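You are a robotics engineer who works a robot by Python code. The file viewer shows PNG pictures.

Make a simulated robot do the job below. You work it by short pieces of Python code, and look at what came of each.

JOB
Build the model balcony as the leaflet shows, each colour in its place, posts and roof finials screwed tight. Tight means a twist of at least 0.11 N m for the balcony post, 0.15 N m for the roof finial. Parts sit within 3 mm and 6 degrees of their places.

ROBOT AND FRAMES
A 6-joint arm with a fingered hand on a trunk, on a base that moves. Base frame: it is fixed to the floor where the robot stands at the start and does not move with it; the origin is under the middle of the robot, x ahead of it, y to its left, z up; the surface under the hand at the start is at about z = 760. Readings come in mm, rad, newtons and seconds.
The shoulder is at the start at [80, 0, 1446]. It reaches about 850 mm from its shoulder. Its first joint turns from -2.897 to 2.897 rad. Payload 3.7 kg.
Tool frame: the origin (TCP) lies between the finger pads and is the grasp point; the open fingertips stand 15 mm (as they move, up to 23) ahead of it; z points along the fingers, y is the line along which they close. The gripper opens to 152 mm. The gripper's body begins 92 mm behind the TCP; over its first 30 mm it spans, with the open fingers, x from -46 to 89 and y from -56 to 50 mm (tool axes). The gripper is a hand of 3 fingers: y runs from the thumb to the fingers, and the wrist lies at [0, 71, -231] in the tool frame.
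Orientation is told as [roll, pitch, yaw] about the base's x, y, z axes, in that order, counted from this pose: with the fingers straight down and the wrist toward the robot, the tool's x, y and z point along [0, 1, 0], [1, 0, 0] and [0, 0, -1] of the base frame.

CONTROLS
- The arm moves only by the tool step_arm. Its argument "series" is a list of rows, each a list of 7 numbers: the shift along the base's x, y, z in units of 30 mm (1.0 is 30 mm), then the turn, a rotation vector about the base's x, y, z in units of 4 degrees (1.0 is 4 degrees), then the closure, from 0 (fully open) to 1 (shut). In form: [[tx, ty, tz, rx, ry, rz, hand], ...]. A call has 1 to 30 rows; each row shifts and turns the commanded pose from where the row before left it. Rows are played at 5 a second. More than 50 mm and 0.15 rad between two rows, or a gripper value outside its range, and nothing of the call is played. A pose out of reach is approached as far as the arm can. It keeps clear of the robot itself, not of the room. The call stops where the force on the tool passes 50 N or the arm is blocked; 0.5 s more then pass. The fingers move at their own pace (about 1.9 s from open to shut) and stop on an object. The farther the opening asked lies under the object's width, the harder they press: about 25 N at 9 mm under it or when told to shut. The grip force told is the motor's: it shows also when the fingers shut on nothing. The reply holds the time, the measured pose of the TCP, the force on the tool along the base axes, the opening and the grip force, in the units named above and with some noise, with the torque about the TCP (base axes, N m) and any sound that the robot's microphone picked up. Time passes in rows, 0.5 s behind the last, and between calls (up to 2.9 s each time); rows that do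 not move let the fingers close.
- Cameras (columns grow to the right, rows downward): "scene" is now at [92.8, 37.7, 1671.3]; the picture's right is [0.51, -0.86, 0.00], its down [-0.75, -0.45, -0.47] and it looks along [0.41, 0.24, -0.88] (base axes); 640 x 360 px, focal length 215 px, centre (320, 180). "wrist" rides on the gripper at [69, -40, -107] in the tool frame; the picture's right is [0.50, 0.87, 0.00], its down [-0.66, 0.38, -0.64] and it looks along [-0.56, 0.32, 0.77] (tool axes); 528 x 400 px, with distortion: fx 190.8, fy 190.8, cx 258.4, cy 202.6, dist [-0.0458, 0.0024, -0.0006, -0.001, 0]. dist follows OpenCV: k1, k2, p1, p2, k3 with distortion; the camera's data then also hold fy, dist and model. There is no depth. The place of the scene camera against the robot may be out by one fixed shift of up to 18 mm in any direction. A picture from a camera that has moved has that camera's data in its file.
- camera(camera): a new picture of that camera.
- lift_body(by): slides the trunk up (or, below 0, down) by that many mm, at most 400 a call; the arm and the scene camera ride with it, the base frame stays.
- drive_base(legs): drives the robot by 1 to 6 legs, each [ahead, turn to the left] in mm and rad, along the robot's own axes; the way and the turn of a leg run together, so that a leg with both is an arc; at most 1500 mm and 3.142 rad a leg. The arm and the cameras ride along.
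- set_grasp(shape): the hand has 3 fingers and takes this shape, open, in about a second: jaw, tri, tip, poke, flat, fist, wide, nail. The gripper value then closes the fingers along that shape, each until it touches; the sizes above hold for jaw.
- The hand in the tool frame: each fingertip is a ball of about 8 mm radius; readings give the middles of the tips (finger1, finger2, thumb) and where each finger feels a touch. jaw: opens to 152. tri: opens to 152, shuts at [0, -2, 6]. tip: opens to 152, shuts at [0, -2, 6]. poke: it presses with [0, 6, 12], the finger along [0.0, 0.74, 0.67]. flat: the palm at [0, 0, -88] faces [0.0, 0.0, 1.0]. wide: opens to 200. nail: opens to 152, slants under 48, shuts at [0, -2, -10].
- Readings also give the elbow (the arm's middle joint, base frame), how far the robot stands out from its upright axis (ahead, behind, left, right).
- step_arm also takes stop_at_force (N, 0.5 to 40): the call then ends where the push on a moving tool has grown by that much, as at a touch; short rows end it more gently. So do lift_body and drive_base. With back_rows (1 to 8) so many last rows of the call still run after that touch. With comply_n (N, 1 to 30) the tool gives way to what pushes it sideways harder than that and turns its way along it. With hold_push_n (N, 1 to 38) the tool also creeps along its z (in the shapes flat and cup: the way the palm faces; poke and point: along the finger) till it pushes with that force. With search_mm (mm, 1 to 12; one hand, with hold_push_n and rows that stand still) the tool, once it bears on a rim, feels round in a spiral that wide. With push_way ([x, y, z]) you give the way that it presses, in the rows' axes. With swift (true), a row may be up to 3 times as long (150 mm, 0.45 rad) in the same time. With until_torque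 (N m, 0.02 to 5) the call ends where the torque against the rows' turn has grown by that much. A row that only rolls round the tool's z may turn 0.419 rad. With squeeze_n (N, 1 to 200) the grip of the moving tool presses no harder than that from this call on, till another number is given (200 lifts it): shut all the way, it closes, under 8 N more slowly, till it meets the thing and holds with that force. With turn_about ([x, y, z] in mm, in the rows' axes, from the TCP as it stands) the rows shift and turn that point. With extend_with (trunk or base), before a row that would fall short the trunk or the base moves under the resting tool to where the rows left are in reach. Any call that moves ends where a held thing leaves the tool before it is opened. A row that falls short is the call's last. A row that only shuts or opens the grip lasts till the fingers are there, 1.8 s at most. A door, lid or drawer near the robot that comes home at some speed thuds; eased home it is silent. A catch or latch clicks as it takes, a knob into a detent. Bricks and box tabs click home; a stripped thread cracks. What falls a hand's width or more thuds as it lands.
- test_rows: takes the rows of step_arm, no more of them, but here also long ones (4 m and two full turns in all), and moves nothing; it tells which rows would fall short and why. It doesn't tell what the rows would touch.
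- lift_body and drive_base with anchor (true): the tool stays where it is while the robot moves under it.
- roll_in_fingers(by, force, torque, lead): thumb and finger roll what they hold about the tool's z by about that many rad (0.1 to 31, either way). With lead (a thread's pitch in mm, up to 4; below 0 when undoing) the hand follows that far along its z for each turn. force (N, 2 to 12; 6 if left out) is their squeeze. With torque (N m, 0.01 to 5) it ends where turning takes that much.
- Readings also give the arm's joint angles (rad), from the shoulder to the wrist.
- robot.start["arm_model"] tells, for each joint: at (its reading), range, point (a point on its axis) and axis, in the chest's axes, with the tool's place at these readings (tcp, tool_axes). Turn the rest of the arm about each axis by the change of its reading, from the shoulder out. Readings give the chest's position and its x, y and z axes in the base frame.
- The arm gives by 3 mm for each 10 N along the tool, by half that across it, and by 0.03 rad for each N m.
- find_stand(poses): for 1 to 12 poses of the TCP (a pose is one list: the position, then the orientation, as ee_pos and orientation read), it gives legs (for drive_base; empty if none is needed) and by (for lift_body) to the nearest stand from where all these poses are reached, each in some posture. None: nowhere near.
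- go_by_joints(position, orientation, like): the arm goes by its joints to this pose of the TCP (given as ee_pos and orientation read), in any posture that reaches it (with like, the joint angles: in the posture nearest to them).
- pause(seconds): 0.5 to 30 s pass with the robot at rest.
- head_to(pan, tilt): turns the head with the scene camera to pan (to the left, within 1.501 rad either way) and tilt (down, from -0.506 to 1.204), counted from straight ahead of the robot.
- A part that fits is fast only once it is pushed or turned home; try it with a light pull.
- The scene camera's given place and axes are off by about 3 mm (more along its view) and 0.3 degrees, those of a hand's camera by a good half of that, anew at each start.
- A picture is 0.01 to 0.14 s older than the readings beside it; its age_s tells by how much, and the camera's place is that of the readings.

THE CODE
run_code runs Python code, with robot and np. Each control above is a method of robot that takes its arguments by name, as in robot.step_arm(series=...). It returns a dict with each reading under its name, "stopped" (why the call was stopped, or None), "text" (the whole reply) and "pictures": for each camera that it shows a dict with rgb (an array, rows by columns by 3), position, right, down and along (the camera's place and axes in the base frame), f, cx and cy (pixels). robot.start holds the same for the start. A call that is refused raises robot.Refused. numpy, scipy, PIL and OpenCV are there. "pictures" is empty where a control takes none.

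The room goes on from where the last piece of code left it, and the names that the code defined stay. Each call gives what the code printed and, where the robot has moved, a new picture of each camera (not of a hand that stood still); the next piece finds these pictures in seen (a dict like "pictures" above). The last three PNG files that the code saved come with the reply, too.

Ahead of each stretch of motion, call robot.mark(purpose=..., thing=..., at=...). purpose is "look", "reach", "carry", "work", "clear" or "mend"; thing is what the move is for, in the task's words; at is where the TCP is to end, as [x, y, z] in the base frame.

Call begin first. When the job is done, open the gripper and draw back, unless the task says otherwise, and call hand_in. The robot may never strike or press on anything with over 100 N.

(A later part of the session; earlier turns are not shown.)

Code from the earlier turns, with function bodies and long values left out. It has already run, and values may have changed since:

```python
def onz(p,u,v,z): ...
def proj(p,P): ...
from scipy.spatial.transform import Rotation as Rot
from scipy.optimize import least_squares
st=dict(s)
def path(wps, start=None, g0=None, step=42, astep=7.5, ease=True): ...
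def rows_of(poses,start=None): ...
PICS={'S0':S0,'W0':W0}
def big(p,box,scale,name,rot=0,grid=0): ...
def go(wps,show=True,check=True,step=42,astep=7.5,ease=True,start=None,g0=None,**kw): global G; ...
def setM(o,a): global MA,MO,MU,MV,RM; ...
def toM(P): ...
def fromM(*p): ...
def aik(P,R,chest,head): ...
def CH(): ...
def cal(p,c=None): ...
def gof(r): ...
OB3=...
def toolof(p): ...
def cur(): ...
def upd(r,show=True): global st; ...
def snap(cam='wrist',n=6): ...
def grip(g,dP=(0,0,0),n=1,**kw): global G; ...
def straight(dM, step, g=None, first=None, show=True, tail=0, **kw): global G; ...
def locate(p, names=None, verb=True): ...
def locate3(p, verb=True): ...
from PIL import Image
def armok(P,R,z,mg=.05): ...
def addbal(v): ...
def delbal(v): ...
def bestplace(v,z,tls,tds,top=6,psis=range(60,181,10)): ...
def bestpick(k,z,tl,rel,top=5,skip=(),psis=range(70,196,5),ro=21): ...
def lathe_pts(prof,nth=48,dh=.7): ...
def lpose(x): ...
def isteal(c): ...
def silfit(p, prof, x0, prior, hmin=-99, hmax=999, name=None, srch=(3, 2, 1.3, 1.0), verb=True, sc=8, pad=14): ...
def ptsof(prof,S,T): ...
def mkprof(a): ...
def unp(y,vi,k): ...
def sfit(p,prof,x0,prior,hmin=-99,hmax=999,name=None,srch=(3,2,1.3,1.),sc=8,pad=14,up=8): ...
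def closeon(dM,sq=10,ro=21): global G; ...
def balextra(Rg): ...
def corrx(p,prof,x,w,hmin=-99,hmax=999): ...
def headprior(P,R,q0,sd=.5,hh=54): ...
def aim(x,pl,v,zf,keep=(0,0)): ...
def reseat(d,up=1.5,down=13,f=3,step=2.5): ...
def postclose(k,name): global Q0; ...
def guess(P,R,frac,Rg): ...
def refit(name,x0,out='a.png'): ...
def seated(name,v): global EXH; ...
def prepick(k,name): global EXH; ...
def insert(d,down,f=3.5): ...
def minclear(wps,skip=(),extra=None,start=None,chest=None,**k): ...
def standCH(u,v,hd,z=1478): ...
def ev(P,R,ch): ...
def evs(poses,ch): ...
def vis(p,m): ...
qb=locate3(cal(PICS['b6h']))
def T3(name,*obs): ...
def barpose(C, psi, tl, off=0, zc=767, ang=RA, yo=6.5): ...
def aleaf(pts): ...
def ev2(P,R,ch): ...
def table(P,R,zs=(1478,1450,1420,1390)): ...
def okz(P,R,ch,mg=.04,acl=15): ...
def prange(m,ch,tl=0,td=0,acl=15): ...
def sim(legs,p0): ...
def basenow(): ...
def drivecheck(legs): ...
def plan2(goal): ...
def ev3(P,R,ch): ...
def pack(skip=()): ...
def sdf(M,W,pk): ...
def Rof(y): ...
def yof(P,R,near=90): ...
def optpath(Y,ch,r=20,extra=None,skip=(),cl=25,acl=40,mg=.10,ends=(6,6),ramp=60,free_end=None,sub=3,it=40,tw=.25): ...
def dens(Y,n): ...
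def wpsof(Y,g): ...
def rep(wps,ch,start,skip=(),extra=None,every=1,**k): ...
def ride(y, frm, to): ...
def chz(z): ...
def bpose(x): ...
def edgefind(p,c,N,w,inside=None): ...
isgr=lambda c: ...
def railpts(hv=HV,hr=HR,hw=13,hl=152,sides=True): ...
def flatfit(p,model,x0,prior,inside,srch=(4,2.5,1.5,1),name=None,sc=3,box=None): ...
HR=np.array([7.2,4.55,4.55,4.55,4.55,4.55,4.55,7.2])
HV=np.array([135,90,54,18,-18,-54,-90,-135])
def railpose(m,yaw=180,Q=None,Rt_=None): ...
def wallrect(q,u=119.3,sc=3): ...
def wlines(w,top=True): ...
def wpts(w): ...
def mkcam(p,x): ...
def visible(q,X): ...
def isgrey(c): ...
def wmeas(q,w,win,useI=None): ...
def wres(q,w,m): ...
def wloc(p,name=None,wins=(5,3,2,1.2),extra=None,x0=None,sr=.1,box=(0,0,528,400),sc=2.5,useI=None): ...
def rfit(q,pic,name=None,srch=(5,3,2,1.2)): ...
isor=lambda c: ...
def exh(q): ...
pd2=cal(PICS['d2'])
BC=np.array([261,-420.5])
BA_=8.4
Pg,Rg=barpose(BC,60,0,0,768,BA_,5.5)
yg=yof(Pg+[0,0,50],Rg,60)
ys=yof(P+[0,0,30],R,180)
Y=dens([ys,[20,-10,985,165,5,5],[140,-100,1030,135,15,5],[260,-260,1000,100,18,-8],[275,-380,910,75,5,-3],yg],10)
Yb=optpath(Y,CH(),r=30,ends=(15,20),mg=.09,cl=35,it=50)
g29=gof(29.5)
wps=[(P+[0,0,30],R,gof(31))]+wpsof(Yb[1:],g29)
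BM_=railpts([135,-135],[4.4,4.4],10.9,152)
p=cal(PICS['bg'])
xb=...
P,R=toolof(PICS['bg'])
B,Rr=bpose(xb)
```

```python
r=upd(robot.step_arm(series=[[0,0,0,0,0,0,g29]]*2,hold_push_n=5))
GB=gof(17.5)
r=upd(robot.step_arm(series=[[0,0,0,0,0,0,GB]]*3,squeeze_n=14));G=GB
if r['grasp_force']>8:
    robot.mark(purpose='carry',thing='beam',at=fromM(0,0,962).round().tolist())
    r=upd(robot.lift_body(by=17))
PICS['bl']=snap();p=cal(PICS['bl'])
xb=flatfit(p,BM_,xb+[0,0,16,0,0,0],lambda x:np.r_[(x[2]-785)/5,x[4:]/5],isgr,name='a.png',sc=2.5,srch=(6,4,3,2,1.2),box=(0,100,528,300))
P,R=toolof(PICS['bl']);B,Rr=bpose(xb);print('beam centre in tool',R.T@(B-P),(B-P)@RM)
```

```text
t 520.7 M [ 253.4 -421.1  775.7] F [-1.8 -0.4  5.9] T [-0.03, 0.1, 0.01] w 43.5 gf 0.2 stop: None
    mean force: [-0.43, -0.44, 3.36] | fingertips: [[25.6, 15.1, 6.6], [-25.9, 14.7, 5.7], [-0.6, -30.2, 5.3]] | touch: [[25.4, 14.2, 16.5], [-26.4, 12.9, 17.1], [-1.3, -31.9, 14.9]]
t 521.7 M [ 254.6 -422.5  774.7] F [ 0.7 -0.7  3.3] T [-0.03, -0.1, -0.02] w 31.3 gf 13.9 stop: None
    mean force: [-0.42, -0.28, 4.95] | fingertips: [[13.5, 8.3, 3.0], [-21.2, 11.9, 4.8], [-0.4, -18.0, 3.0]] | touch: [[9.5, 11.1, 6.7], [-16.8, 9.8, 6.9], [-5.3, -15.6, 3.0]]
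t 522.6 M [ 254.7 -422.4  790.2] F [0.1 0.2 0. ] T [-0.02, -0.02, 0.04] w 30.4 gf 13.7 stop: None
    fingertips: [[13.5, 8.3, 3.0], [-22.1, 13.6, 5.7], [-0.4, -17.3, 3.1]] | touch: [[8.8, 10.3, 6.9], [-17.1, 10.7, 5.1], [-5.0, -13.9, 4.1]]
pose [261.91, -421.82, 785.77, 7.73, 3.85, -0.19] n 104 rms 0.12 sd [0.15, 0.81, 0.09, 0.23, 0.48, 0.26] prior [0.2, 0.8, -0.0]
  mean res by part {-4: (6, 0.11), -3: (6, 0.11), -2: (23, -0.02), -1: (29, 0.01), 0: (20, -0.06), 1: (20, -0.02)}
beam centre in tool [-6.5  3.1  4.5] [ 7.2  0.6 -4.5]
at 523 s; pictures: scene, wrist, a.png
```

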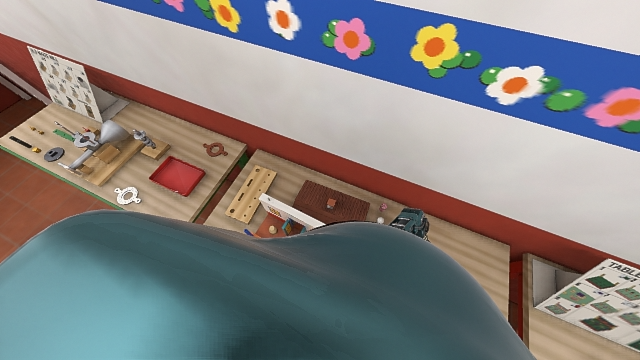

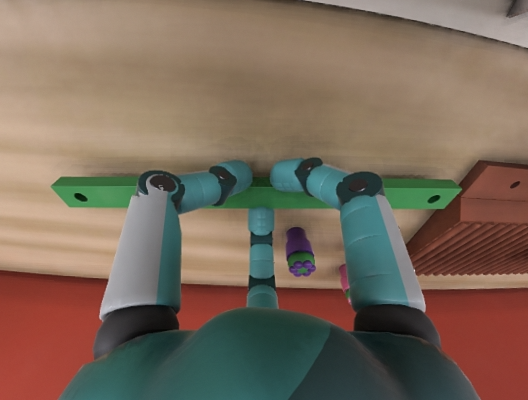

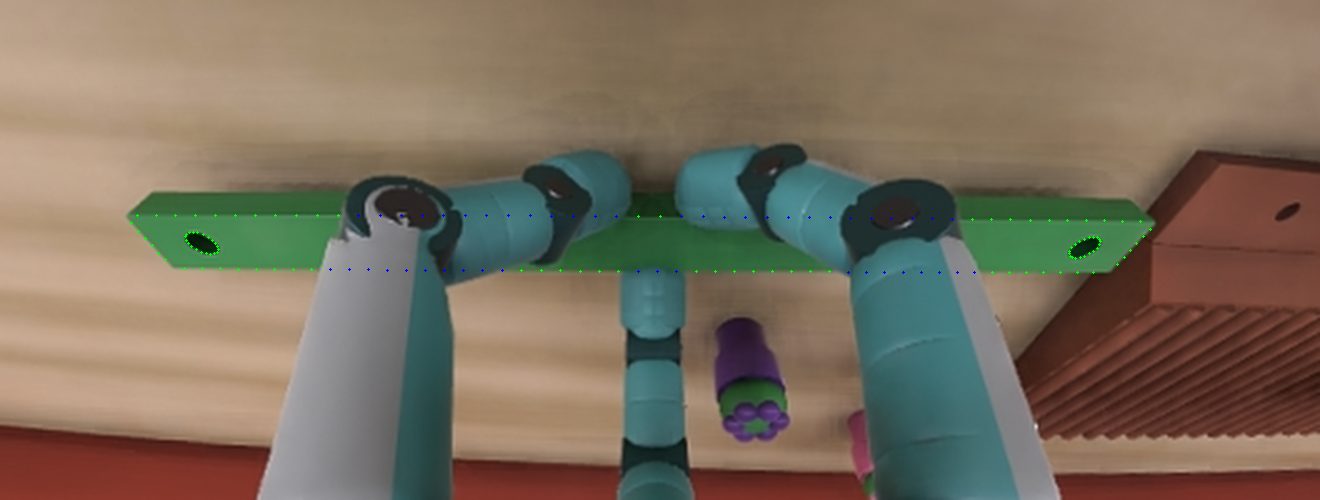

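```python
QR=R.T@(B-P);RRt=R.T@Rr;OB3.pop('beam')
exR=np.array([[*(QR+RRt@[0,v,-5]),12] for v in np.linspace(-146,146,14)])
Ph,Rh=railpose((0,0,991),180);yh=yof(Ph,Rh,240);print(yh,ev3(Ph,Rh,CH()),ev3(Ph-[0,0,35],Rh,CH()),st['chest position'])
P,R=cur();ys=yof(P+[0,0,30],R,60)
Y=dens([ys,[275,-380,900,72,5,0],[290,-280,990,90,15,0],[250,-150,1030,130,12,8],[130,-40,1035,185,3,8],[15,0,1015,232,0,3],yh],11)
Yc=optpath(Y,CH(),r=20,extra=exR,ends=(20,12),mg=.08,cl=32,ramp=70,it=50)
wps=[(P+[0,0,30],R,GB)]+wpsof(Yc[1:],GB);rep(wps,CH(),None,extra=exR,astep=7.8,every=2)
```

```text
[  7.5  -0.4 995.  241.   -4.   -0.5] 0.00/e54/l185 0.01/e51/l179 [441.2, -118.3, 1479.2]
cost 11.7 in 31 s
0 [255, -422, 814, 69, 0, 0] lim 0.43 dq 0.00 e220 (62, 'leaf') [(29, 'roof', 'held'), (32, 'table', 'held')]
2 [268, -368, 868, 78, -1, 1] lim 0.50 dq 0.16 e189 (71, 'leaf') [(52, 'purple', 'held'), (60, 'roof', 'held')]
4 [281, -303, 919, 89, -2, 2] lim 0.33 dq 0.11 e180 (86, 'leaf') [(67, 'wall', 'held'), (85, 'leaf', 'cam')]
6 [285, -238, 969, 101, -3, 2] lim 0.19 dq 0.09 e178 (92, 'leaf') [(44, 'wall', 'held'), (51, 'room', 'held')]
8 [270, -178, 1006, 116, -4, 2] lim 0.12 dq 0.09 e167 (98, 'leaf') [(35, 'room', 'held'), (35, 'wsR', 'held')]
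10 [240, -138, 1023, 131, -4, 2] lim 0.12 dq 0.08 e141 (110, 'leaf') [(36, 'wsR', 'held'), (43, 'room', 'held')]
12 [202, -112, 1028, 146, -3, 2] lim 0.17 dq 0.07 e107 (130, 'leaf') [(34, 'wsR', 'held'), (51, 'wall', 'held')]
14 [160, -92, 1026, 162, -2, 1] lim 0.25 dq 0.07 e74 (154, 'postR') [(34, 'wsR', 'held'), (47, 'wall', 'held')]
16 [117, -73, 1020, 177, -1, 1] lim 0.18 dq 0.09 e51 (176, 'wedge9') [(41, 'wall', 'held'), (42, 'wsR', 'f0_2')]
18 [75, -53, 1013, 192, -1, 0] lim 0.15 dq 0.10 e47 (179, 'wedge9') [(34, 'wall', 'held'), (38, 'postR', 'held')]
20 [40, -33, 1007, 207, -1, 0] lim 0.15 dq 0.08 e55 (176, 'wedge9') [(23, 'wsL', 'held'), (27, 'wall', 'held')]
22 [19, -17, 1001, 222, -2, 0] lim 0.17 dq 0.11 e58 (175, 'wedge9') [(30, 'postR', 'held'), (51, 'postL', 'held')]
24 [8, -3, 996, 238, -4, 0] lim 0.07 dq 0.14 e55 (175, 'wedge9') [(19, 'postL', 'held'), (19, 'postR', 'held')]
25 [8, 0, 995, 241, -4, 0] lim 0.00 dq 0.07 e54 (176, 'wedge9') [(18, 'postL', 'held'), (18, 'postR', 'held')]
at 523 s; pictures: none, as the robot has not moved
```

```python
def beampose(m,roll,yaw=180):
    Rw=RM@Rot.from_euler('ZYX',[yaw,roll,0],degrees=True).as_matrix();Rn=Rw@RRt.T;return fromM(m)-Rn@QR,Rn
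for ro in (4,3,2):
    Ph,Rh=beampose((0,0,991),ro);print(ro,yof(Ph,Rh,240),ev3(Ph,Rh,CH()),ev3(Ph-[0,0,35],Rh,CH()),aik(Ph,Rh,*CH())[0])
Ph,Rh=beampose((0,0,991),3.6);Yc[-1]=yof(Ph,Rh,240)
Yc=optpath(Yc,CH(),r=20,extra=exR,ends=(20,12),mg=.08,cl=32,ramp=70,it=25)
wps=[(P+[0,0,30],R,GB)]+wpsof(Yc[1:],GB);rep(wps,CH(),None,extra=exR,astep=7.8,every=3)
print(robot.test_rows(series=rows_of(path(wps,astep=7.8))[:30])['text'])
```

```text
4 [  7.2  -0.4 995.5 241.   -0.   -0.5] 0.06/e60/l182 0.08/e58/l182 [-1.3 -0.4  0.   2.4 -0.1 -1.3 -2.9]
3 [  7.3  -0.4 995.4 241.   -1.   -0.5] 0.05/e58/l183 0.06/e56/l181 [-1.3 -0.4  0.   2.4 -0.1 -1.3 -3. ]
2 [  7.4  -0.4 995.2 241.   -2.   -0.5] 0.03/e57/l184 0.04/e54/l180 [-1.3 -0.4  0.   2.4 -0.1 -1.3 -3. ]
cost 11.5 in 14 s
0 [255, -422, 814, 69, 0, 0] lim 0.43 dq 0.00 e220 (62, 'leaf') [(29, 'roof', 'held'), (32, 'table', 'held')]
3 [275, -335, 893, 83, -1, 1] lim 0.41 dq 0.13 e182 (78, 'leaf') [(66, 'purple', 'held'), (72, 'leaf', 'cam')]
6 [284, -238, 968, 101, -3, 2] lim 0.19 dq 0.09 e177 (92, 'leaf') [(42, 'wall', 'held'), (50, 'wsR', 'held')]
9 [255, -157, 1017, 124, -4, 3] lim 0.11 dq 0.09 e155 (103, 'leaf') [(35, 'wsR', 'held'), (37, 'room', 'held')]
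12 [201, -112, 1027, 146, -3, 2] lim 0.17 dq 0.07 e107 (130, 'leaf') [(34, 'wsR', 'held'), (51, 'wall', 'held')]
15 [137, -81, 1023, 169, -2, 1] lim 0.21 dq 0.08 e61 (166, 'postR') [(36, 'wsR', 'f0_2'), (44, 'wall', 'held')]
18 [77, -54, 1014, 192, -1, 1] lim 0.15 dq 0.09 e46 (179, 'wedge9') [(35, 'wall', 'held'), (39, 'postR', 'held')]
21 [32, -29, 1005, 215, -1, 0] lim 0.15 dq 0.06 e55 (177, 'wedge9') [(30, 'wsL', 'held'), (32, 'postR', 'held')]
24 [9, -4, 997, 238, 0, 0] lim 0.12 dq 0.12 e59 (174, 'wedge9') [(19, 'postR', 'held'), (20, 'postL', 'held')]
25 [7, 0, 995, 241, 0, 0] lim 0.06 dq 0.06 e59 (174, 'wedge9') [(18, 'postL', 'held'), (18, 'postR', 'held')]
every row is in reach
fingertips at the last pose, as now bent (base frame): [[527.0, 127.0, 993.0], [491.0, 128.0, 991.0], [517.0, 154.0, 993.0]]
at 523 s; pictures: scene, wrist
```

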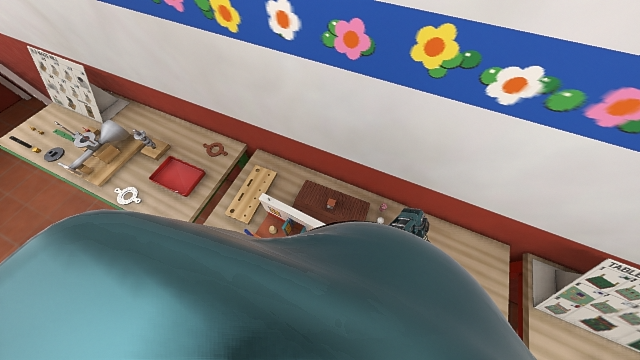

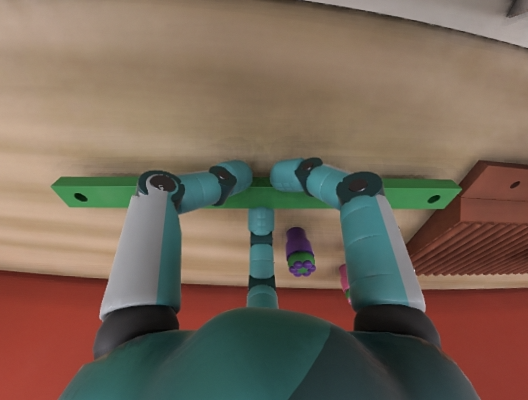

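```python
r=go(wps,astep=7.8)
print(st['chest position'],st['joint angles'])
PICS['bp']=snap();p=cal(PICS['bp'])
Image.fromarray(p['rgb']).resize((1320,1000),Image.LANCZOS).save('a.png')
```

```text
t 528.3 M [  6.3   1.3 994.3] F [-0.8  0.6 -1.1] T [-0.0, 0.02, -0.01] w 30.2 gf 14.2 stop: None
    fingertips: [[12.8, 7.6, 3.4], [-22.1, 13.6, 5.7], [0.0, -15.7, 2.8]] | touch: [[9.0, 11.1, 6.9], [-17.5, 10.2, 4.6], [-4.2, -13.1, 2.2]]
[441.4, -118.4, 1479.2] [-1.351, -0.361, 0.0, 2.37, -0.145, -1.33, -2.93]
at 528 s; pictures: scene, wrist, a.png
```

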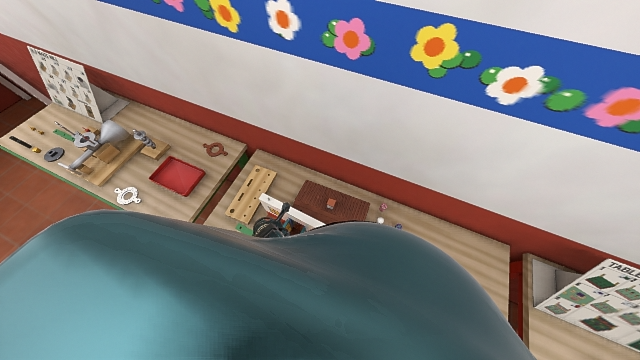

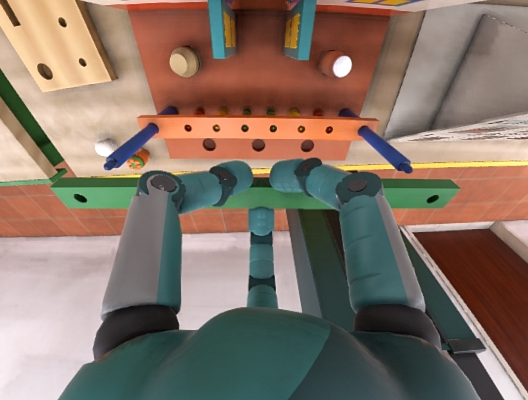

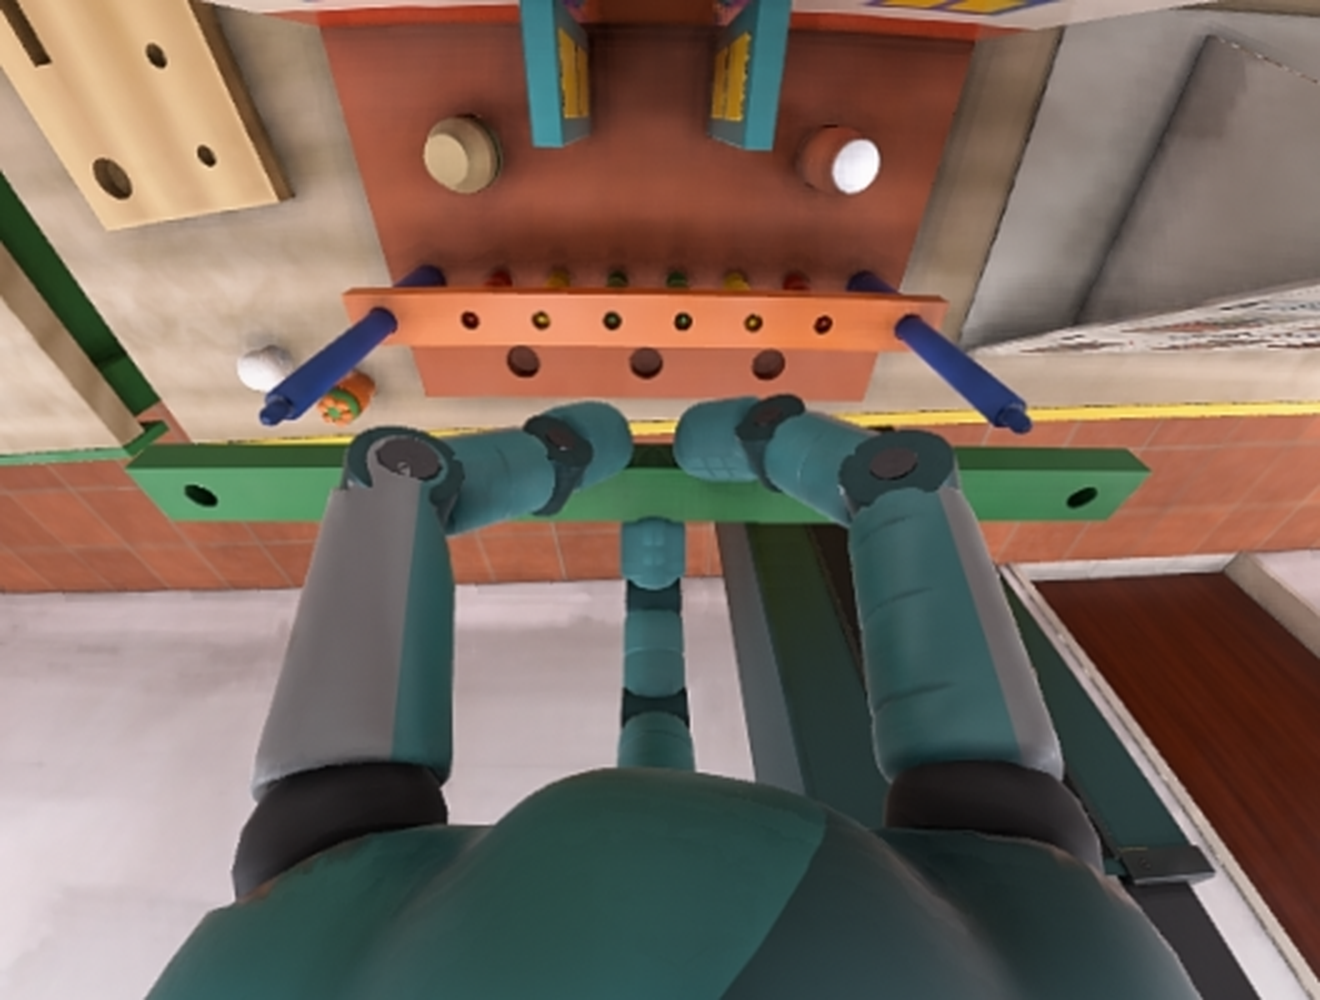

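```python
big(p,(95,145,135,180),20,'a.png',0,5);big(p,(385,148,425,183),20,'b.png',0,5)
pl=locate3(p);print(locate(p,verb=False))
print(proj(pl,fromM(0,134.8,956)),proj(pl,fromM(0,-134.8,956)),proj(pl,fromM(0,134.8,946.4)),proj(pl,fromM(0,-134.8,946.4)))
```

```text
n 3 corr [-2.59, -2.33, 0.97, -0.04, 0.04, -0.01] rms px 0.02
{'potL': array([3.4, 2.2]), 'potM': array([3.2, 2.6]), 'potR': array([3.2, 2.8])}
[[105.6 168.2]] [[409.2 171.3]] [[111.9 162.7]] [[403.1 165.9]]
at 528 s; pictures: a.png, b.png
```

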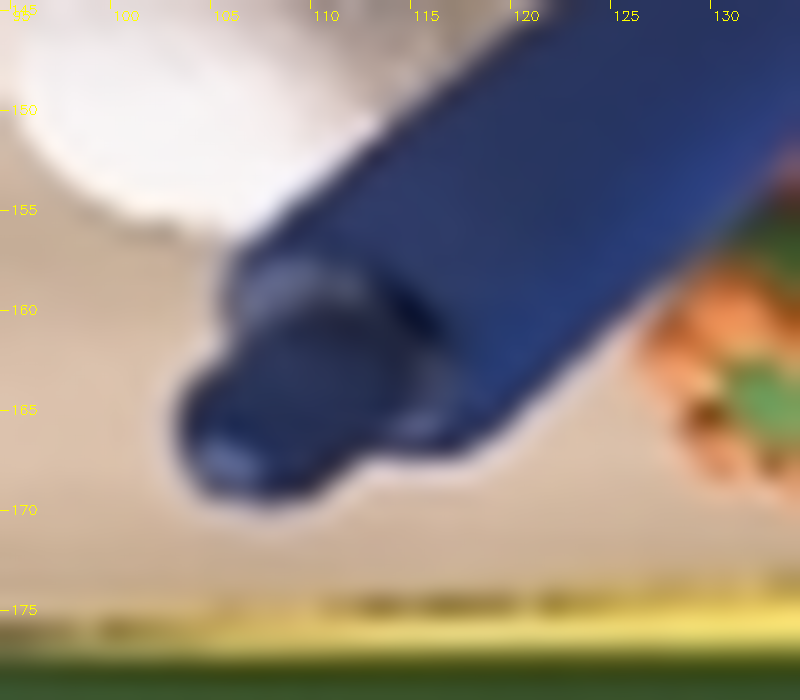

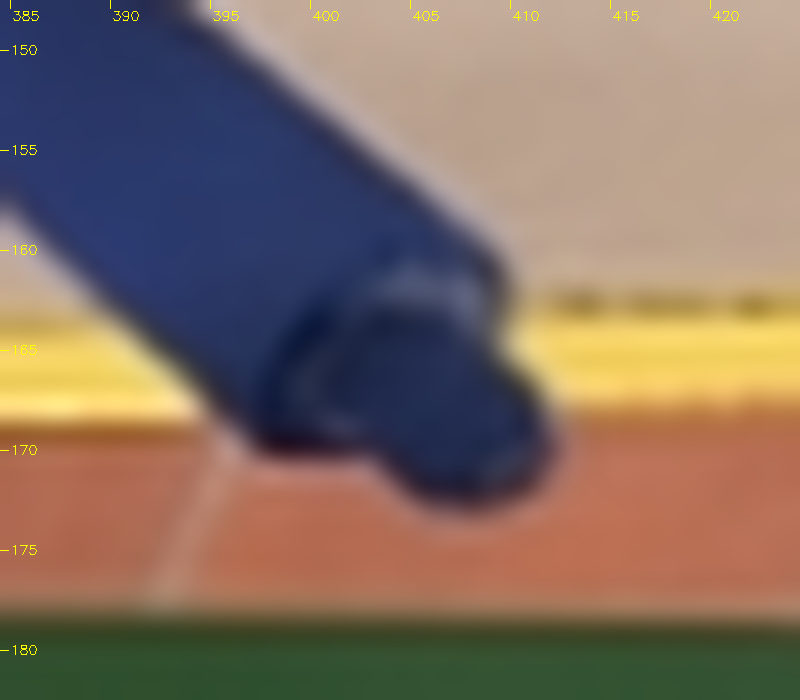

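```python
def hfit(q,pic,model,inside,name=None,srch=(5,3,2,1.2),sz=2,sroll=2,**k):
    P,R=toolof(pic);c0=cal(pic);Rc=np.array([q['right'],q['down'],q['along']]).T@np.linalg.inv(np.array([c0['right'],c0['down'],c0['along']]).T)
    R2=Rc@R;P2=q['position']+Rc@(P-c0['position'])
    x0=np.r_[toM(P2+R2@QR),Rot.from_matrix(RM.T@R2@RRt).as_euler('ZYX',degrees=True)]
    x=flatfit(q,model,x0,lambda x:np.r_[(x[:3]-x0[:3])/sz,(x[4]-x0[4])/sroll],inside,name=name,srch=srch,**k)
    B,Rr=bpose(x);print('in tool',R2.T@(B-P2));return x
xb=hfit(pl,PICS['bp'],BM_,isgr,'a.png',sc=2.5,box=(0,130,528,230))
B,Rr=bpose(xb)
for s in(-135,135):print('top',toM(B+Rr@[0,s,0]),'bottom',toM(B+Rr@[0,s,-10]))
print(toM(onz(pl,105.9,167.7,956)),toM(onz(pl,409.4,170.8,956)))
```

```text
pose [-4.0, -1.71, 990.93, 179.53, 4.54, -1.09] n 103 rms 0.15 sd [0.1, 0.81, 0.1, 0.23, 0.49, 0.26] prior [-0.2, -0.5, -0.0, 0.5]
  mean res by part {-4: (6, 0.04), -3: (6, 0.12), -2: (23, 0.0), -1: (28, 0.04), 0: (20, -0.07), 1: (20, -0.03)}
in tool [-6.3  4.2  4.5]
top [ -3.1 133.3 993.5] bottom [ -2.3 133.4 983.5]
top [  -4.9 -136.7  988.4] bottom [  -4.1 -136.5  978.4]
[  0.5 134.3 956. ] [   0.5 -134.7  956. ]
at 528 s; pictures: a.png
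```

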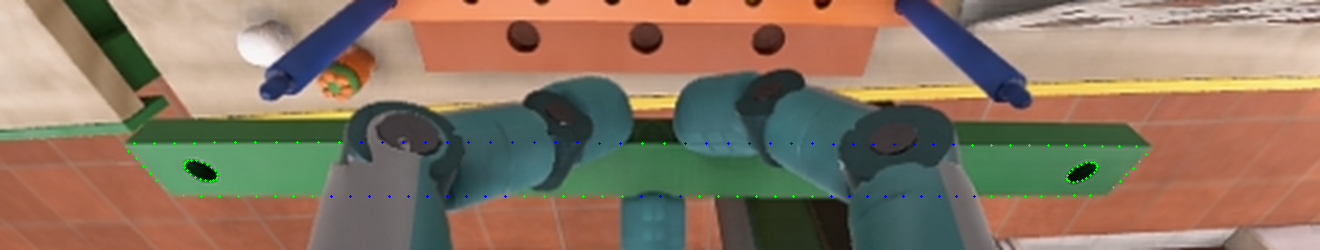

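```python
def movehel(x,xt,pl):
    B,Rr=bpose(x);Bt,Rt=bpose(xt);P,R=cur();cr=RM@pl['corr'];D=Rt@Rr.T;return Bt-cr+D@(P-(B-cr)),D@R
xt=np.array([-.5,-.1,970,179.95,xb[4],-.2])
Pt,Rt=movehel(xb,xt,pl);print(yof(Pt,Rt,240),ev3(Pt,Rt,CH()))
r=go([(Pt,Rt,GB)],step=12)
PICS['bp2']=snap();p=cal(PICS['bp2']);pl=locate3(p)
xb=hfit(pl,PICS['bp2'],BM_,isgr,'a.png',sc=2.5,box=(0,100,528,230))
B,Rr=bpose(xb)
for s in(-135,135):print('bottom',toM(B+Rr@[0,s,-10]))
```

```text
[  9.8   3.1 973.4 241.2  -0.5  -1. ] 0.06/e59/l183
t 529.4 M [  9.2   0.8 975.4] F [-0.1 -0.3 -0.3] T [0.06, -0.02, -0.01] w 30.2 gf 13.9 stop: None
    fingertips: [[12.8, 7.6, 3.4], [-22.1, 13.6, 5.7], [0.0, -15.7, 2.8]] | touch: [[8.0, 10.8, 7.5], [-17.2, 9.7, 5.3], [-4.7, -13.5, 3.4]]
Traceback (most recent call last):
  File "code237", line 6, in <module>
    PICS['bp2']=snap();p=cal(PICS['bp2']);pl=locate3(p)
                                             ~~~~~~~^^^
  File "code99", line 5, in locate3
    D=locate(p,verb=False);X=np.array([fromM(*HOLES[n][:2],ZB) for n in D]);uv=proj(p,[fromM(*(np.array(HOLES[n][:2])+d),ZB) for n,d in D.items()])
                                                                               ~~~~^^^^^^^^^^^^^^^^^^^^^^^^^^^^^^^^^^^^^^^^^^^^^^^^^^^^^^^^^^^^^^^^
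  File "code2", line 13, in proj
    P=np.atleast_2d(np.array(P,float))-p['position']
      ~~~~~~~~~~~~~~~~~~~~~~~~~~~~~~~~^~~~~~~~~~~~~~
ValueError: operands could not be broadcast together with shapes (1,0) (3,)
at 529 s; pictures: scene, wrist
```

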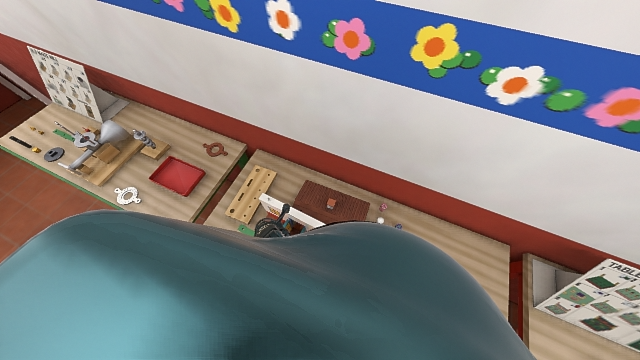

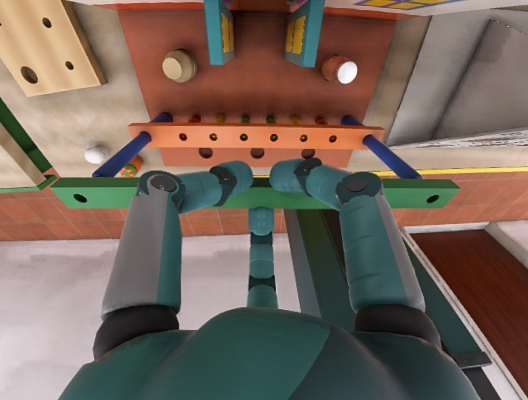

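```python
pl0=locate3(cal(PICS['bp']),False)
RM6=railpts(HV[1:7],HR[1:7],13,152)
xrp=flatfit(pl0,RM6,[0,0,855,0,0,0],lambda x:np.r_[(x[:2])/1,(x[2]-855)/2,x[3]/.3,x[4:]/.1],isor,srch=(3,2,1.2))
def postedges(q,win,z0=870,z1=942):
    X=[];N=[]
    for s in(1,-1):
        C=fromM(0,s*134.8,0);d=C-q['position'];d[2]=0;L=np.linalg.norm(d);d/=L;n=np.array([d[1],-d[0],0]);a=6.1/L
        for sg in(1,-1):
            for z in np.arange(z0,z1,4):X.append(C+6.1*(sg*n*np.sqrt(1-a*a)-d*a)+[0,0,z]);N.append(sg*n)
    X=np.array(X);c=np.nan_to_num(proj(q,X),nan=-9);T=np.nan_to_num(proj(q,X+[0,0,.3]),nan=-9)-c;T/=np.linalg.norm(T,axis=1)[:,None]+1e-9;Nn=np.c_[T[:,1],-T[:,0]];Nn*=np.sign(((np.nan_to_num(proj(q,X+.3*np.array(N)))-c)*Nn).sum(1))[:,None]
    tg,ok=edgefind(q,c,Nn,win,lambda c:(c[...,2]>1.4*c[...,1])&(c[...,2]>1.5*c[...,0]));ok&=visible(q,X);return X[ok],tg[ok],Nn[ok]
def flatedges(q,model,x,inside,win):
    Q,D,K=model;B,Rr=bpose(x);X=B+Q@Rr.T;c=np.nan_to_num(proj(q,X),nan=-9);T=np.nan_to_num(proj(q,X+.3*D@Rr.T),nan=-9)-c;T/=np.linalg.norm(T,axis=1)[:,None]+1e-9;N=np.c_[T[:,1],-T[:,0]]
    tg,ok=edgefind(q,c,N,win,inside);ok&=visible(q,X);return X[ok],tg[ok],N[ok]
def eloc(p,fs,x0=(-2.5,0,0,0,0,0),wins=(4,3,2,1.2),sr=.12):
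    x=np.array(x0,float)
    for win in wins:
        E=[f(mkcam(p,x),win) for f in fs];X,tg,N=[np.concatenate(a) for a in zip(*E)]
        o=least_squares(lambda x:np.r_[((proj(mkcam(p,x),X)-tg)*N).sum(1)/.6,x[:3]/3,x[3:]/sr],x,loss='soft_l1',f_scale=.6);x=o.x
    q=mkcam(p,x);q['corr']=x[:3];q['x']=x;print('cam corr',np.round(x,2).tolist(),'n',[len(e[0]) for e in E],'med px %.2f'%(np.median(np.abs(o.fun[:-6]))*.6),'sd',np.round(np.sqrt(np.diag(np.linalg.inv(o.jac.T@o.jac))),2).tolist());return q
frail=lambda q,w:flatedges(q,RM6,xrp,isor,w)
_=eloc(cal(PICS['bp']),[postedges,frail])
pl=eloc(p,[postedges,frail])
xb=hfit(pl,PICS['bp2'],BM_,isgr,'a.png',sc=2.5,box=(0,100,528,230))
B,Rr=bpose(xb)
for s in(-135,135):print('bottom',toM(B+Rr@[0,s,-10]))
```

```text
pose [-0.02, 0.06, 855.77, 0.04, 0.0, -0.0] n 223 rms 0.14 sd [0.13, 0.11, 0.32, 0.06, 0.1, 0.09] prior [-0.0, 0.1, 0.4, 0.1, 0.0, -0.0]
  mean res by part {-4: (3, 0.06), -3: (4, 0.02), -2: (46, -0.03), -1: (50, -0.02), 0: (20, -0.08), 1: (20, -0.02), 2: (20, -0.02), 3: (20, -0.03), 4: (20, -0.03), 5: (20, 0.01)}
cam corr [-3.18, -2.34, 0.85, 0.07, 0.01, 0.02] n [67, 223] med px 0.10 sd [0.43, 0.52, 0.4, 0.12, 0.1, 0.05]
cam corr [-2.83, -0.12, -1.11, 0.06, -0.02, 0.02] n [67, 223] med px 0.10 sd [0.38, 0.49, 0.36, 0.11, 0.1, 0.05]
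pose [-1.14, 0.36, 969.76, -179.87, 4.77, -0.0] n 103 rms 0.15 sd [0.1, 0.8, 0.1, 0.23, 0.49, 0.26] prior [-0.2, -0.3, -0.0, 0.5]
  mean res by part {-4: (6, 0.13), -3: (6, 0.2), -2: (23, -0.0), -1: (28, 0.03), 0: (20, -0.05), 1: (20, 0.0)}
in tool [-6.5  3.9  4.5]
bottom [ -0.6 135.4 959.8]
bottom [   0.  -134.6  959.8]
at 529 s; pictures: a.png
```

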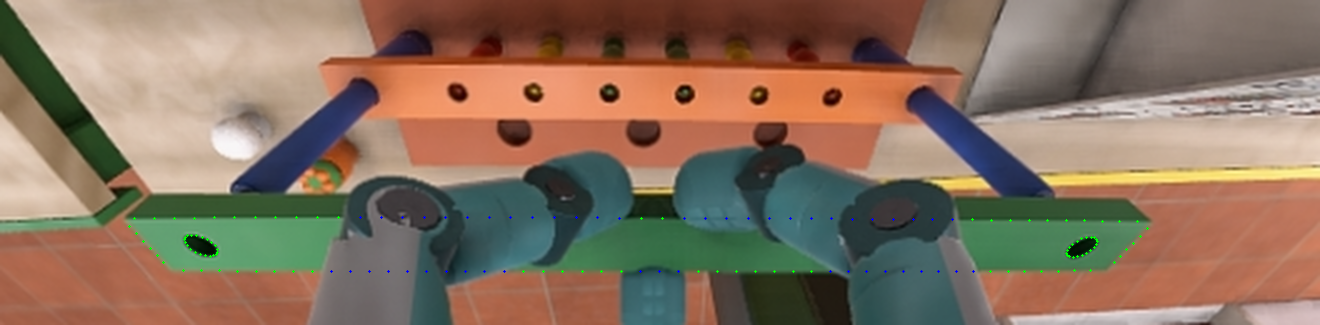

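```python
r=straight([0,0,-16],2.5,first=[.6,-.3,0],stop_at_force=2.2)
PICS['bp3']=snap();p=cal(PICS['bp3']);pl=eloc(p,[postedges,frail])
xb=hfit(pl,PICS['bp3'],BM_,isgr,None)
B,Rr=bpose(xb)
for s in(-135,135):print('bottom',toM(B+Rr@[0,s,-10]))
big(p,(30,120,490,230),3,'a.png')
```

```text
t 531.6 M [  9.1   1.9 963. ] F [ 0.  -0.2  0.6] T [-0.02, -0.03, 0.01] w 30.2 gf 14.2 stop: stopped in row 8: the force on the tool changed by as much as was asked; the commanded pose now lies on the row's line, as far along as the tool got
    fingertips: [[12.8, 7.6, 3.4], [-22.1, 13.6, 5.7], [0.0, -15.7, 2.8]] | touch: [[7.4, 11.3, 7.5], [-17.3, 9.6, 5.0], [-5.4, -12.5, 3.6]] | stopped in row 8: the force on the tool changed by as much as was asked; the commanded pose now lies on the row's line, as far along as the tool got
cam corr [-1.72, -1.71, -0.77, 0.07, -0.03, 0.02] n [57, 224] med px 0.10 sd [0.4, 0.47, 0.36, 0.12, 0.1, 0.04]
pose [-0.29, -0.56, 957.78, -180.16, 5.01, -0.16] n 86 rms 0.12 sd [0.1, 0.9, 0.11, 0.25, 0.48, 0.28] prior [-0.3, -0.6, 0.1, 0.6]
  mean res by part {-4: (6, 0.09), -3: (6, 0.16), -2: (23, 0.02), -1: (28, 0.02), 0: (11, -0.07), 1: (12, 0.03)}
in tool [-6.5  4.4  4.4]
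bottom [  0.9 134.5 948.2]
bottom [   0.2 -135.5  947.4]
at 532 s; pictures: scene, wrist, a.png
```

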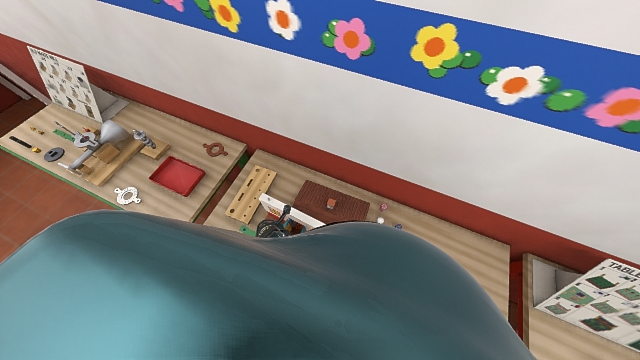

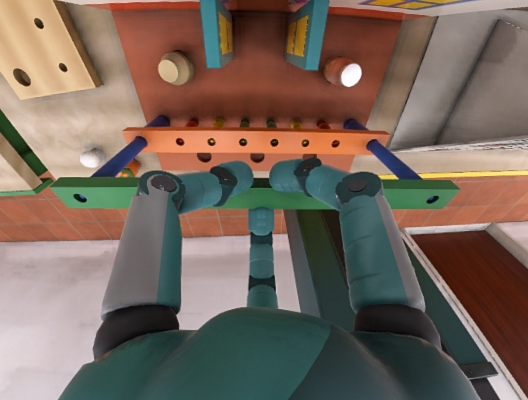

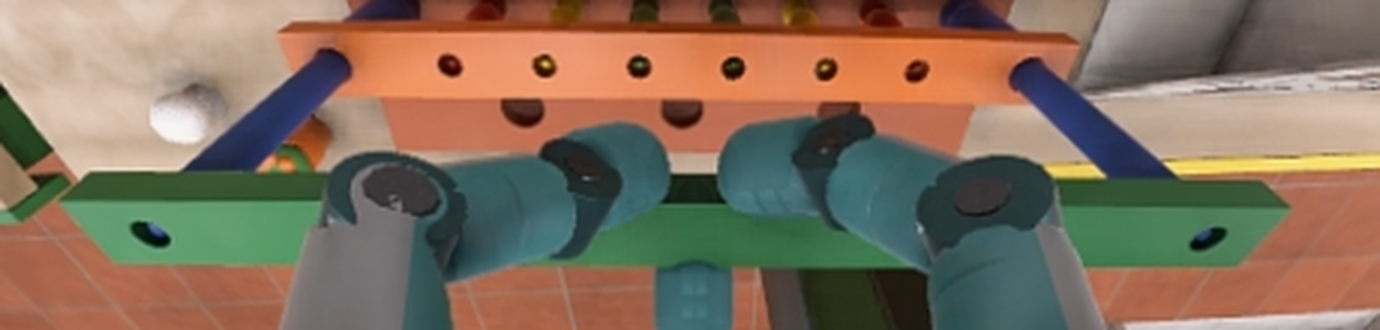

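```python
robot.mark(purpose='clear',thing='beam',at=fromM(20,-10,1000).round().tolist())
r=grip(gof(29),n=0)
PICS['bp4']=snap();p=cal(PICS['bp4']);pl=eloc(p,[postedges,frail]);xb=hfit(pl,PICS['bp4'],BM_,isgr,None,sroll=10)
OB3['beamP']=('b',(0,0,952.5),(11,152,5.3),0);OB3['wall']=('b',(132.4,0,858),(13.5,160,100.2),0)
prs=wloc(cal(PICS['rise']),None,sr=.15)
A=[(433,201.3),(454,194.2),(465.3,206.8),(444,213.3)];Bq=[(239.3,54.8),(230.3,66.7),(240.8,81.8),(249.8,70.4)]
print([toM(onz(pd2,*a,830)) for a in A]);print([toM(onz(prs,*a,830)) for a in Bq])
```

```text
t 532.9 M [  9.1   1.9 962.9] F [ 0.1 -0.3  0.4] T [0.0, -0.02, -0.01] w 43.6 gf 0.0 stop: None
    mean force: [0.04, -0.07, 0.44] | fingertips: [[25.8, 15.2, 6.4], [-25.8, 14.9, 6.6], [0.1, -28.7, 6.7]]
cam corr [-1.73, -1.75, -0.82, 0.08, -0.04, 0.02] n [48, 205] med px 0.10 sd [0.43, 0.48, 0.37, 0.13, 0.1, 0.05]
pose [0.61, -0.39, 957.41, -180.11, 0.99, -0.09] n 84 rms 0.12 sd [0.11, 1.09, 0.12, 0.27, 0.5, 0.32] prior [0.2, -0.5, -0.0, -0.3]
  mean res by part {-4: (5, 0.11), -3: (6, 0.11), -2: (26, 0.04), -1: (32, -0.02), 0: (7, 0.14), 1: (8, 0.12)}
in tool [-5.8  3.7  4.6]
cam corr [-1.35, -1.06, 0.17, -0.19, -0.07, 0.07] n 150 med px 0.11 sd [0.68, 1.37, 0.61, 0.23, 0.1, 0.12]
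[array([300.1, -93.1, 830. ]), array([269.1, -96.8, 830. ]), array([266. , -65.6, 830. ]), array([297.1, -60.9, 830. ])]
[array([263.4, -85.3, 830. ]), array([295.2, -83.1, 830. ]), array([292.3, -51.5, 830. ]), array([260.6, -55.2, 830. ])]
at 533 s; pictures: scene, wrist
```

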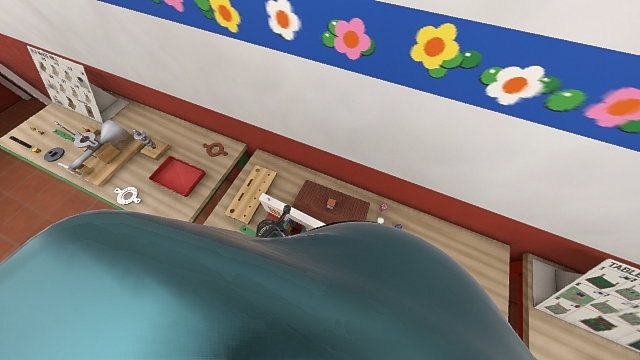

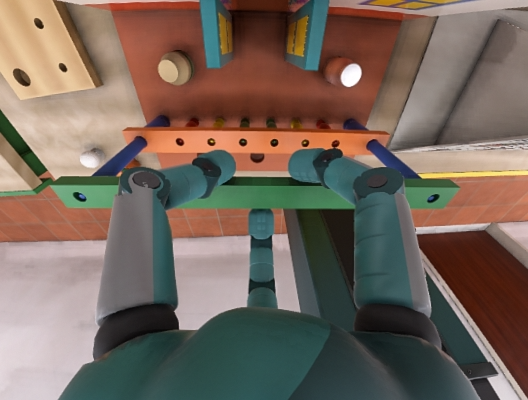

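```python
CC=np.array([T3('cap',(pd2,*A[i]),(prs,*Bq[j])) for i,j in((0,1),(1,0),(2,3),(3,2))]);print(CC.mean(0))
pbh=cal(PICS['bh']);pbl=cal(PICS['bl'])
T3('flange corner R',(pd2,445.7,85),(pbh,451.7,141.5),(qb,73.5,74.7))
T3('hole R',(pd2,452.6,114.4),(pbh,484.7,163.2),(qb,87.5,115.3))
T3('fold R',(pd2,422.5,102),(pbh,437,174.3),(qb,58.5,86.8))
T3('ridge R',(pd2,411,113),(pbh,435.5,196),(qb,40,92.5))
T3('eave L',(pd2,442.5,245),(prs,272.5,142))
print('eave R',toM(onz(pd2,352.5,149.5,768)),'ridge L',toM(onz(pd2,519,241.3,780)))
for nm,uv in(('near corner foot',(452,182.5)),('left foot',(436.2,186.5)),('near top',(452,193.7)),('left top',(436.2,199))):print(nm,[toM(onz(pd2,*uv,z)) for z in(780,790,810,815)])
big(prs,(150,0,320,160),6,'a.png',0,10);big(pbh,(400,130,528,280),7,'b.png',0,10)
```

```text
cap [303.6 -85.4 820.4] [0.1, 0.1]
cap [272.1 -88.  818.9] [0.1, 0.1]
cap [268.5 -56.7 819.9] [0.2, 0.2]
cap [300.3 -52.7 820.8] [0.1, 0.1]
[286.1 -70.7 820. ]
flange corner R [ 216.4 -242.2  763.4] [1.6, 2.5, 1.2]
hole R [ 227.2 -196.3  768.1] [1.3, 1.1, 0.5]
fold R [ 247.9 -238.5  767.8] [1.7, 1.4, 0.7]
ridge R [ 264.9 -237.4  781.8] [1.5, 1.1, 1.0]
eave L [363.7 100.1 761.5] [0.4, 0.4]
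eave R [ 385.7 -229.6  768. ] ridge L [237.6  91.1 780. ]
near corner foot [array([275.5, -83.6, 780. ]), array([272.9, -90.9, 790. ]), array([ 267.8, -105.5,  810. ]), array([ 266.5, -109.2,  815. ])]
left foot [array([299.2, -85.1, 780. ]), array([296. , -92.4, 790. ]), array([ 289.7, -106.9,  810. ]), array([ 288.1, -110.5,  815. ])]
near top [array([285.1, -59. , 780. ]), array([282.3, -67. , 790. ]), array([276.6, -82.9, 810. ]), array([275.2, -86.9, 815. ])]
left top [array([311.6, -56.1, 780. ]), array([308.1, -64.2, 790. ]), array([301. , -80.2, 810. ]), array([299.3, -84.2, 815. ])]
at 533 s; pictures: a.png, b.png
```

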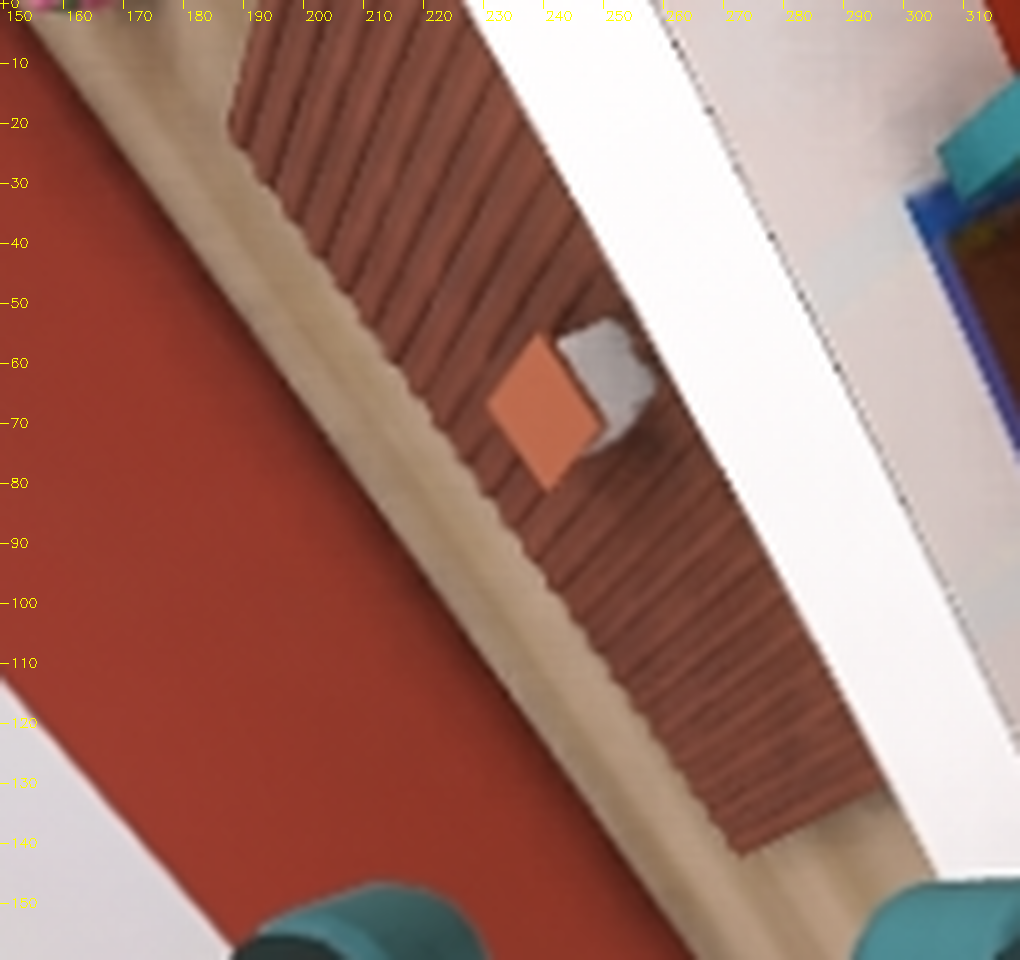

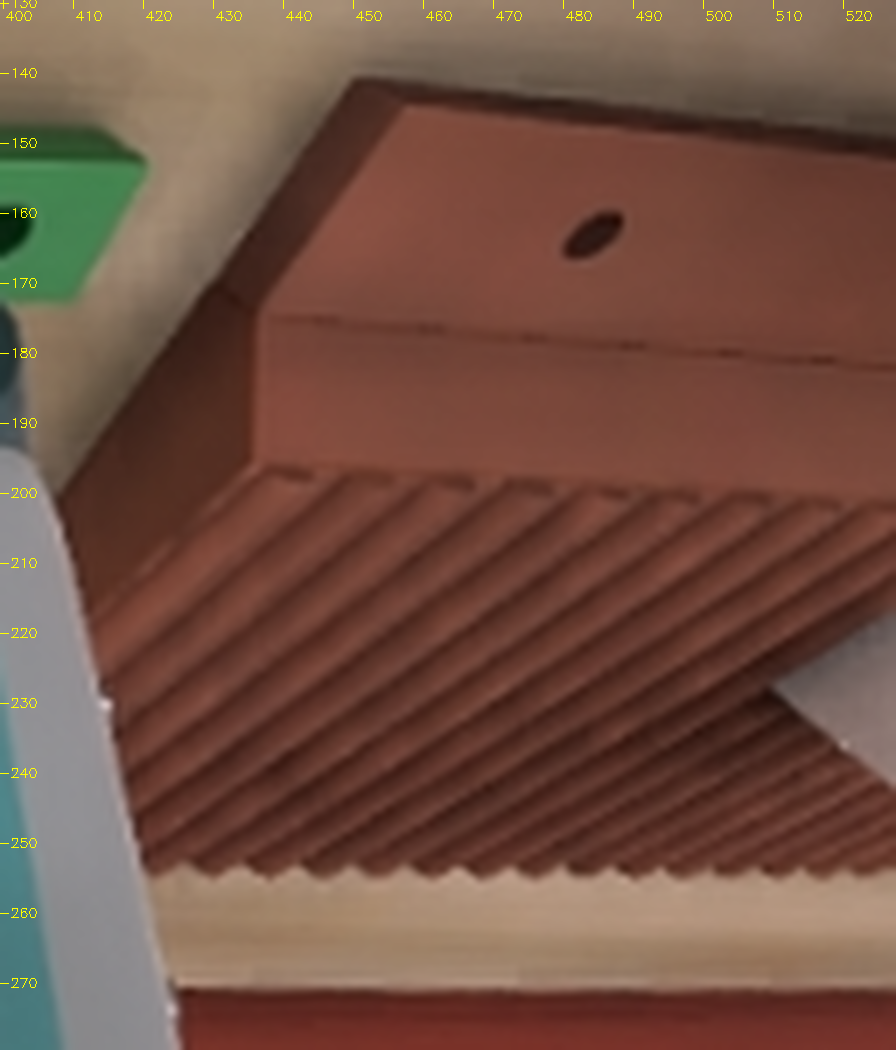

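```python
import inspect
s0=snap('scene');w0=snap('wrist')
big(s0,(0,0,640,360),2,'a.png',grid=40);big(w0,(0,0,528,400),2,'b.png',grid=40)
print(list(PICS.keys()) if isinstance(PICS,dict) else len(PICS))
print(st['head pan, tilt'],st['joint angles'],st['trunk travel left (down, up)'])
```

```text
['S0', 'W0', 'W1', 'S1', 'W2', 'S2', 'W3', 'S3', 'W4', 'S4', 'W5', 'W6', 'W7', 'W8', 'W9', 'W10', 'W11', 'W12', 'W13', 'W14', 'W15', 'W16', 'W17', 'W18', 'W19', 'W20', 'W21', 'W22', 'W23', 'W24', 'W25', 'W26', 'W27', 'W28', 'W29', 'W30', 'W31', 'W32', 'W33', 'W34', 'W35', 'W36', 'W37', 'W38', 'W39', 'pa', 'pb', 'pc', 'p2h', 'p2g', 'p2s', 'p2t', 'p2u', 'p2v', 'p2w', 'p2x', 'p2y', 'p2z', 'r2h', 'r2g', 'r2c', 'b1h', 'b1i', 'b1j', 'b1k', 'b1l', 'r1g', 'r1c', 'b6h', 'b6i', 'b6j', 'b6l', 'y1g', 'y1c', 'b2i', 'b2j', 'b2l', 'g1g', 'g1c', 'b3i', 'b3j', 'b3l', 'g2h', 'g2g', 'g2c', 'b4i', 'b4j', 'b4l', 'y2g', 'y2c', 'b5i', 'b5j', 'b5l', 'S5', 'rise', 'd2', 'S6', 'rh', 'rg', 'rc', 'rl', 'rl2', 'rg2', 'rc2', 'rl3', 'rp', 'rp2', 'rp3', 'rp4', 'rp5', 'rp6', 'bh', 'bg', 'bl', 'bp', 'bp2', 'bp3', 'bp4']
[0.541, 1.077] [-1.332, -0.368, 0.0, 2.25, -0.136, -1.215, -2.941] [-839.0, 1.0]
at 533 s; pictures: a.png, b.png
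```

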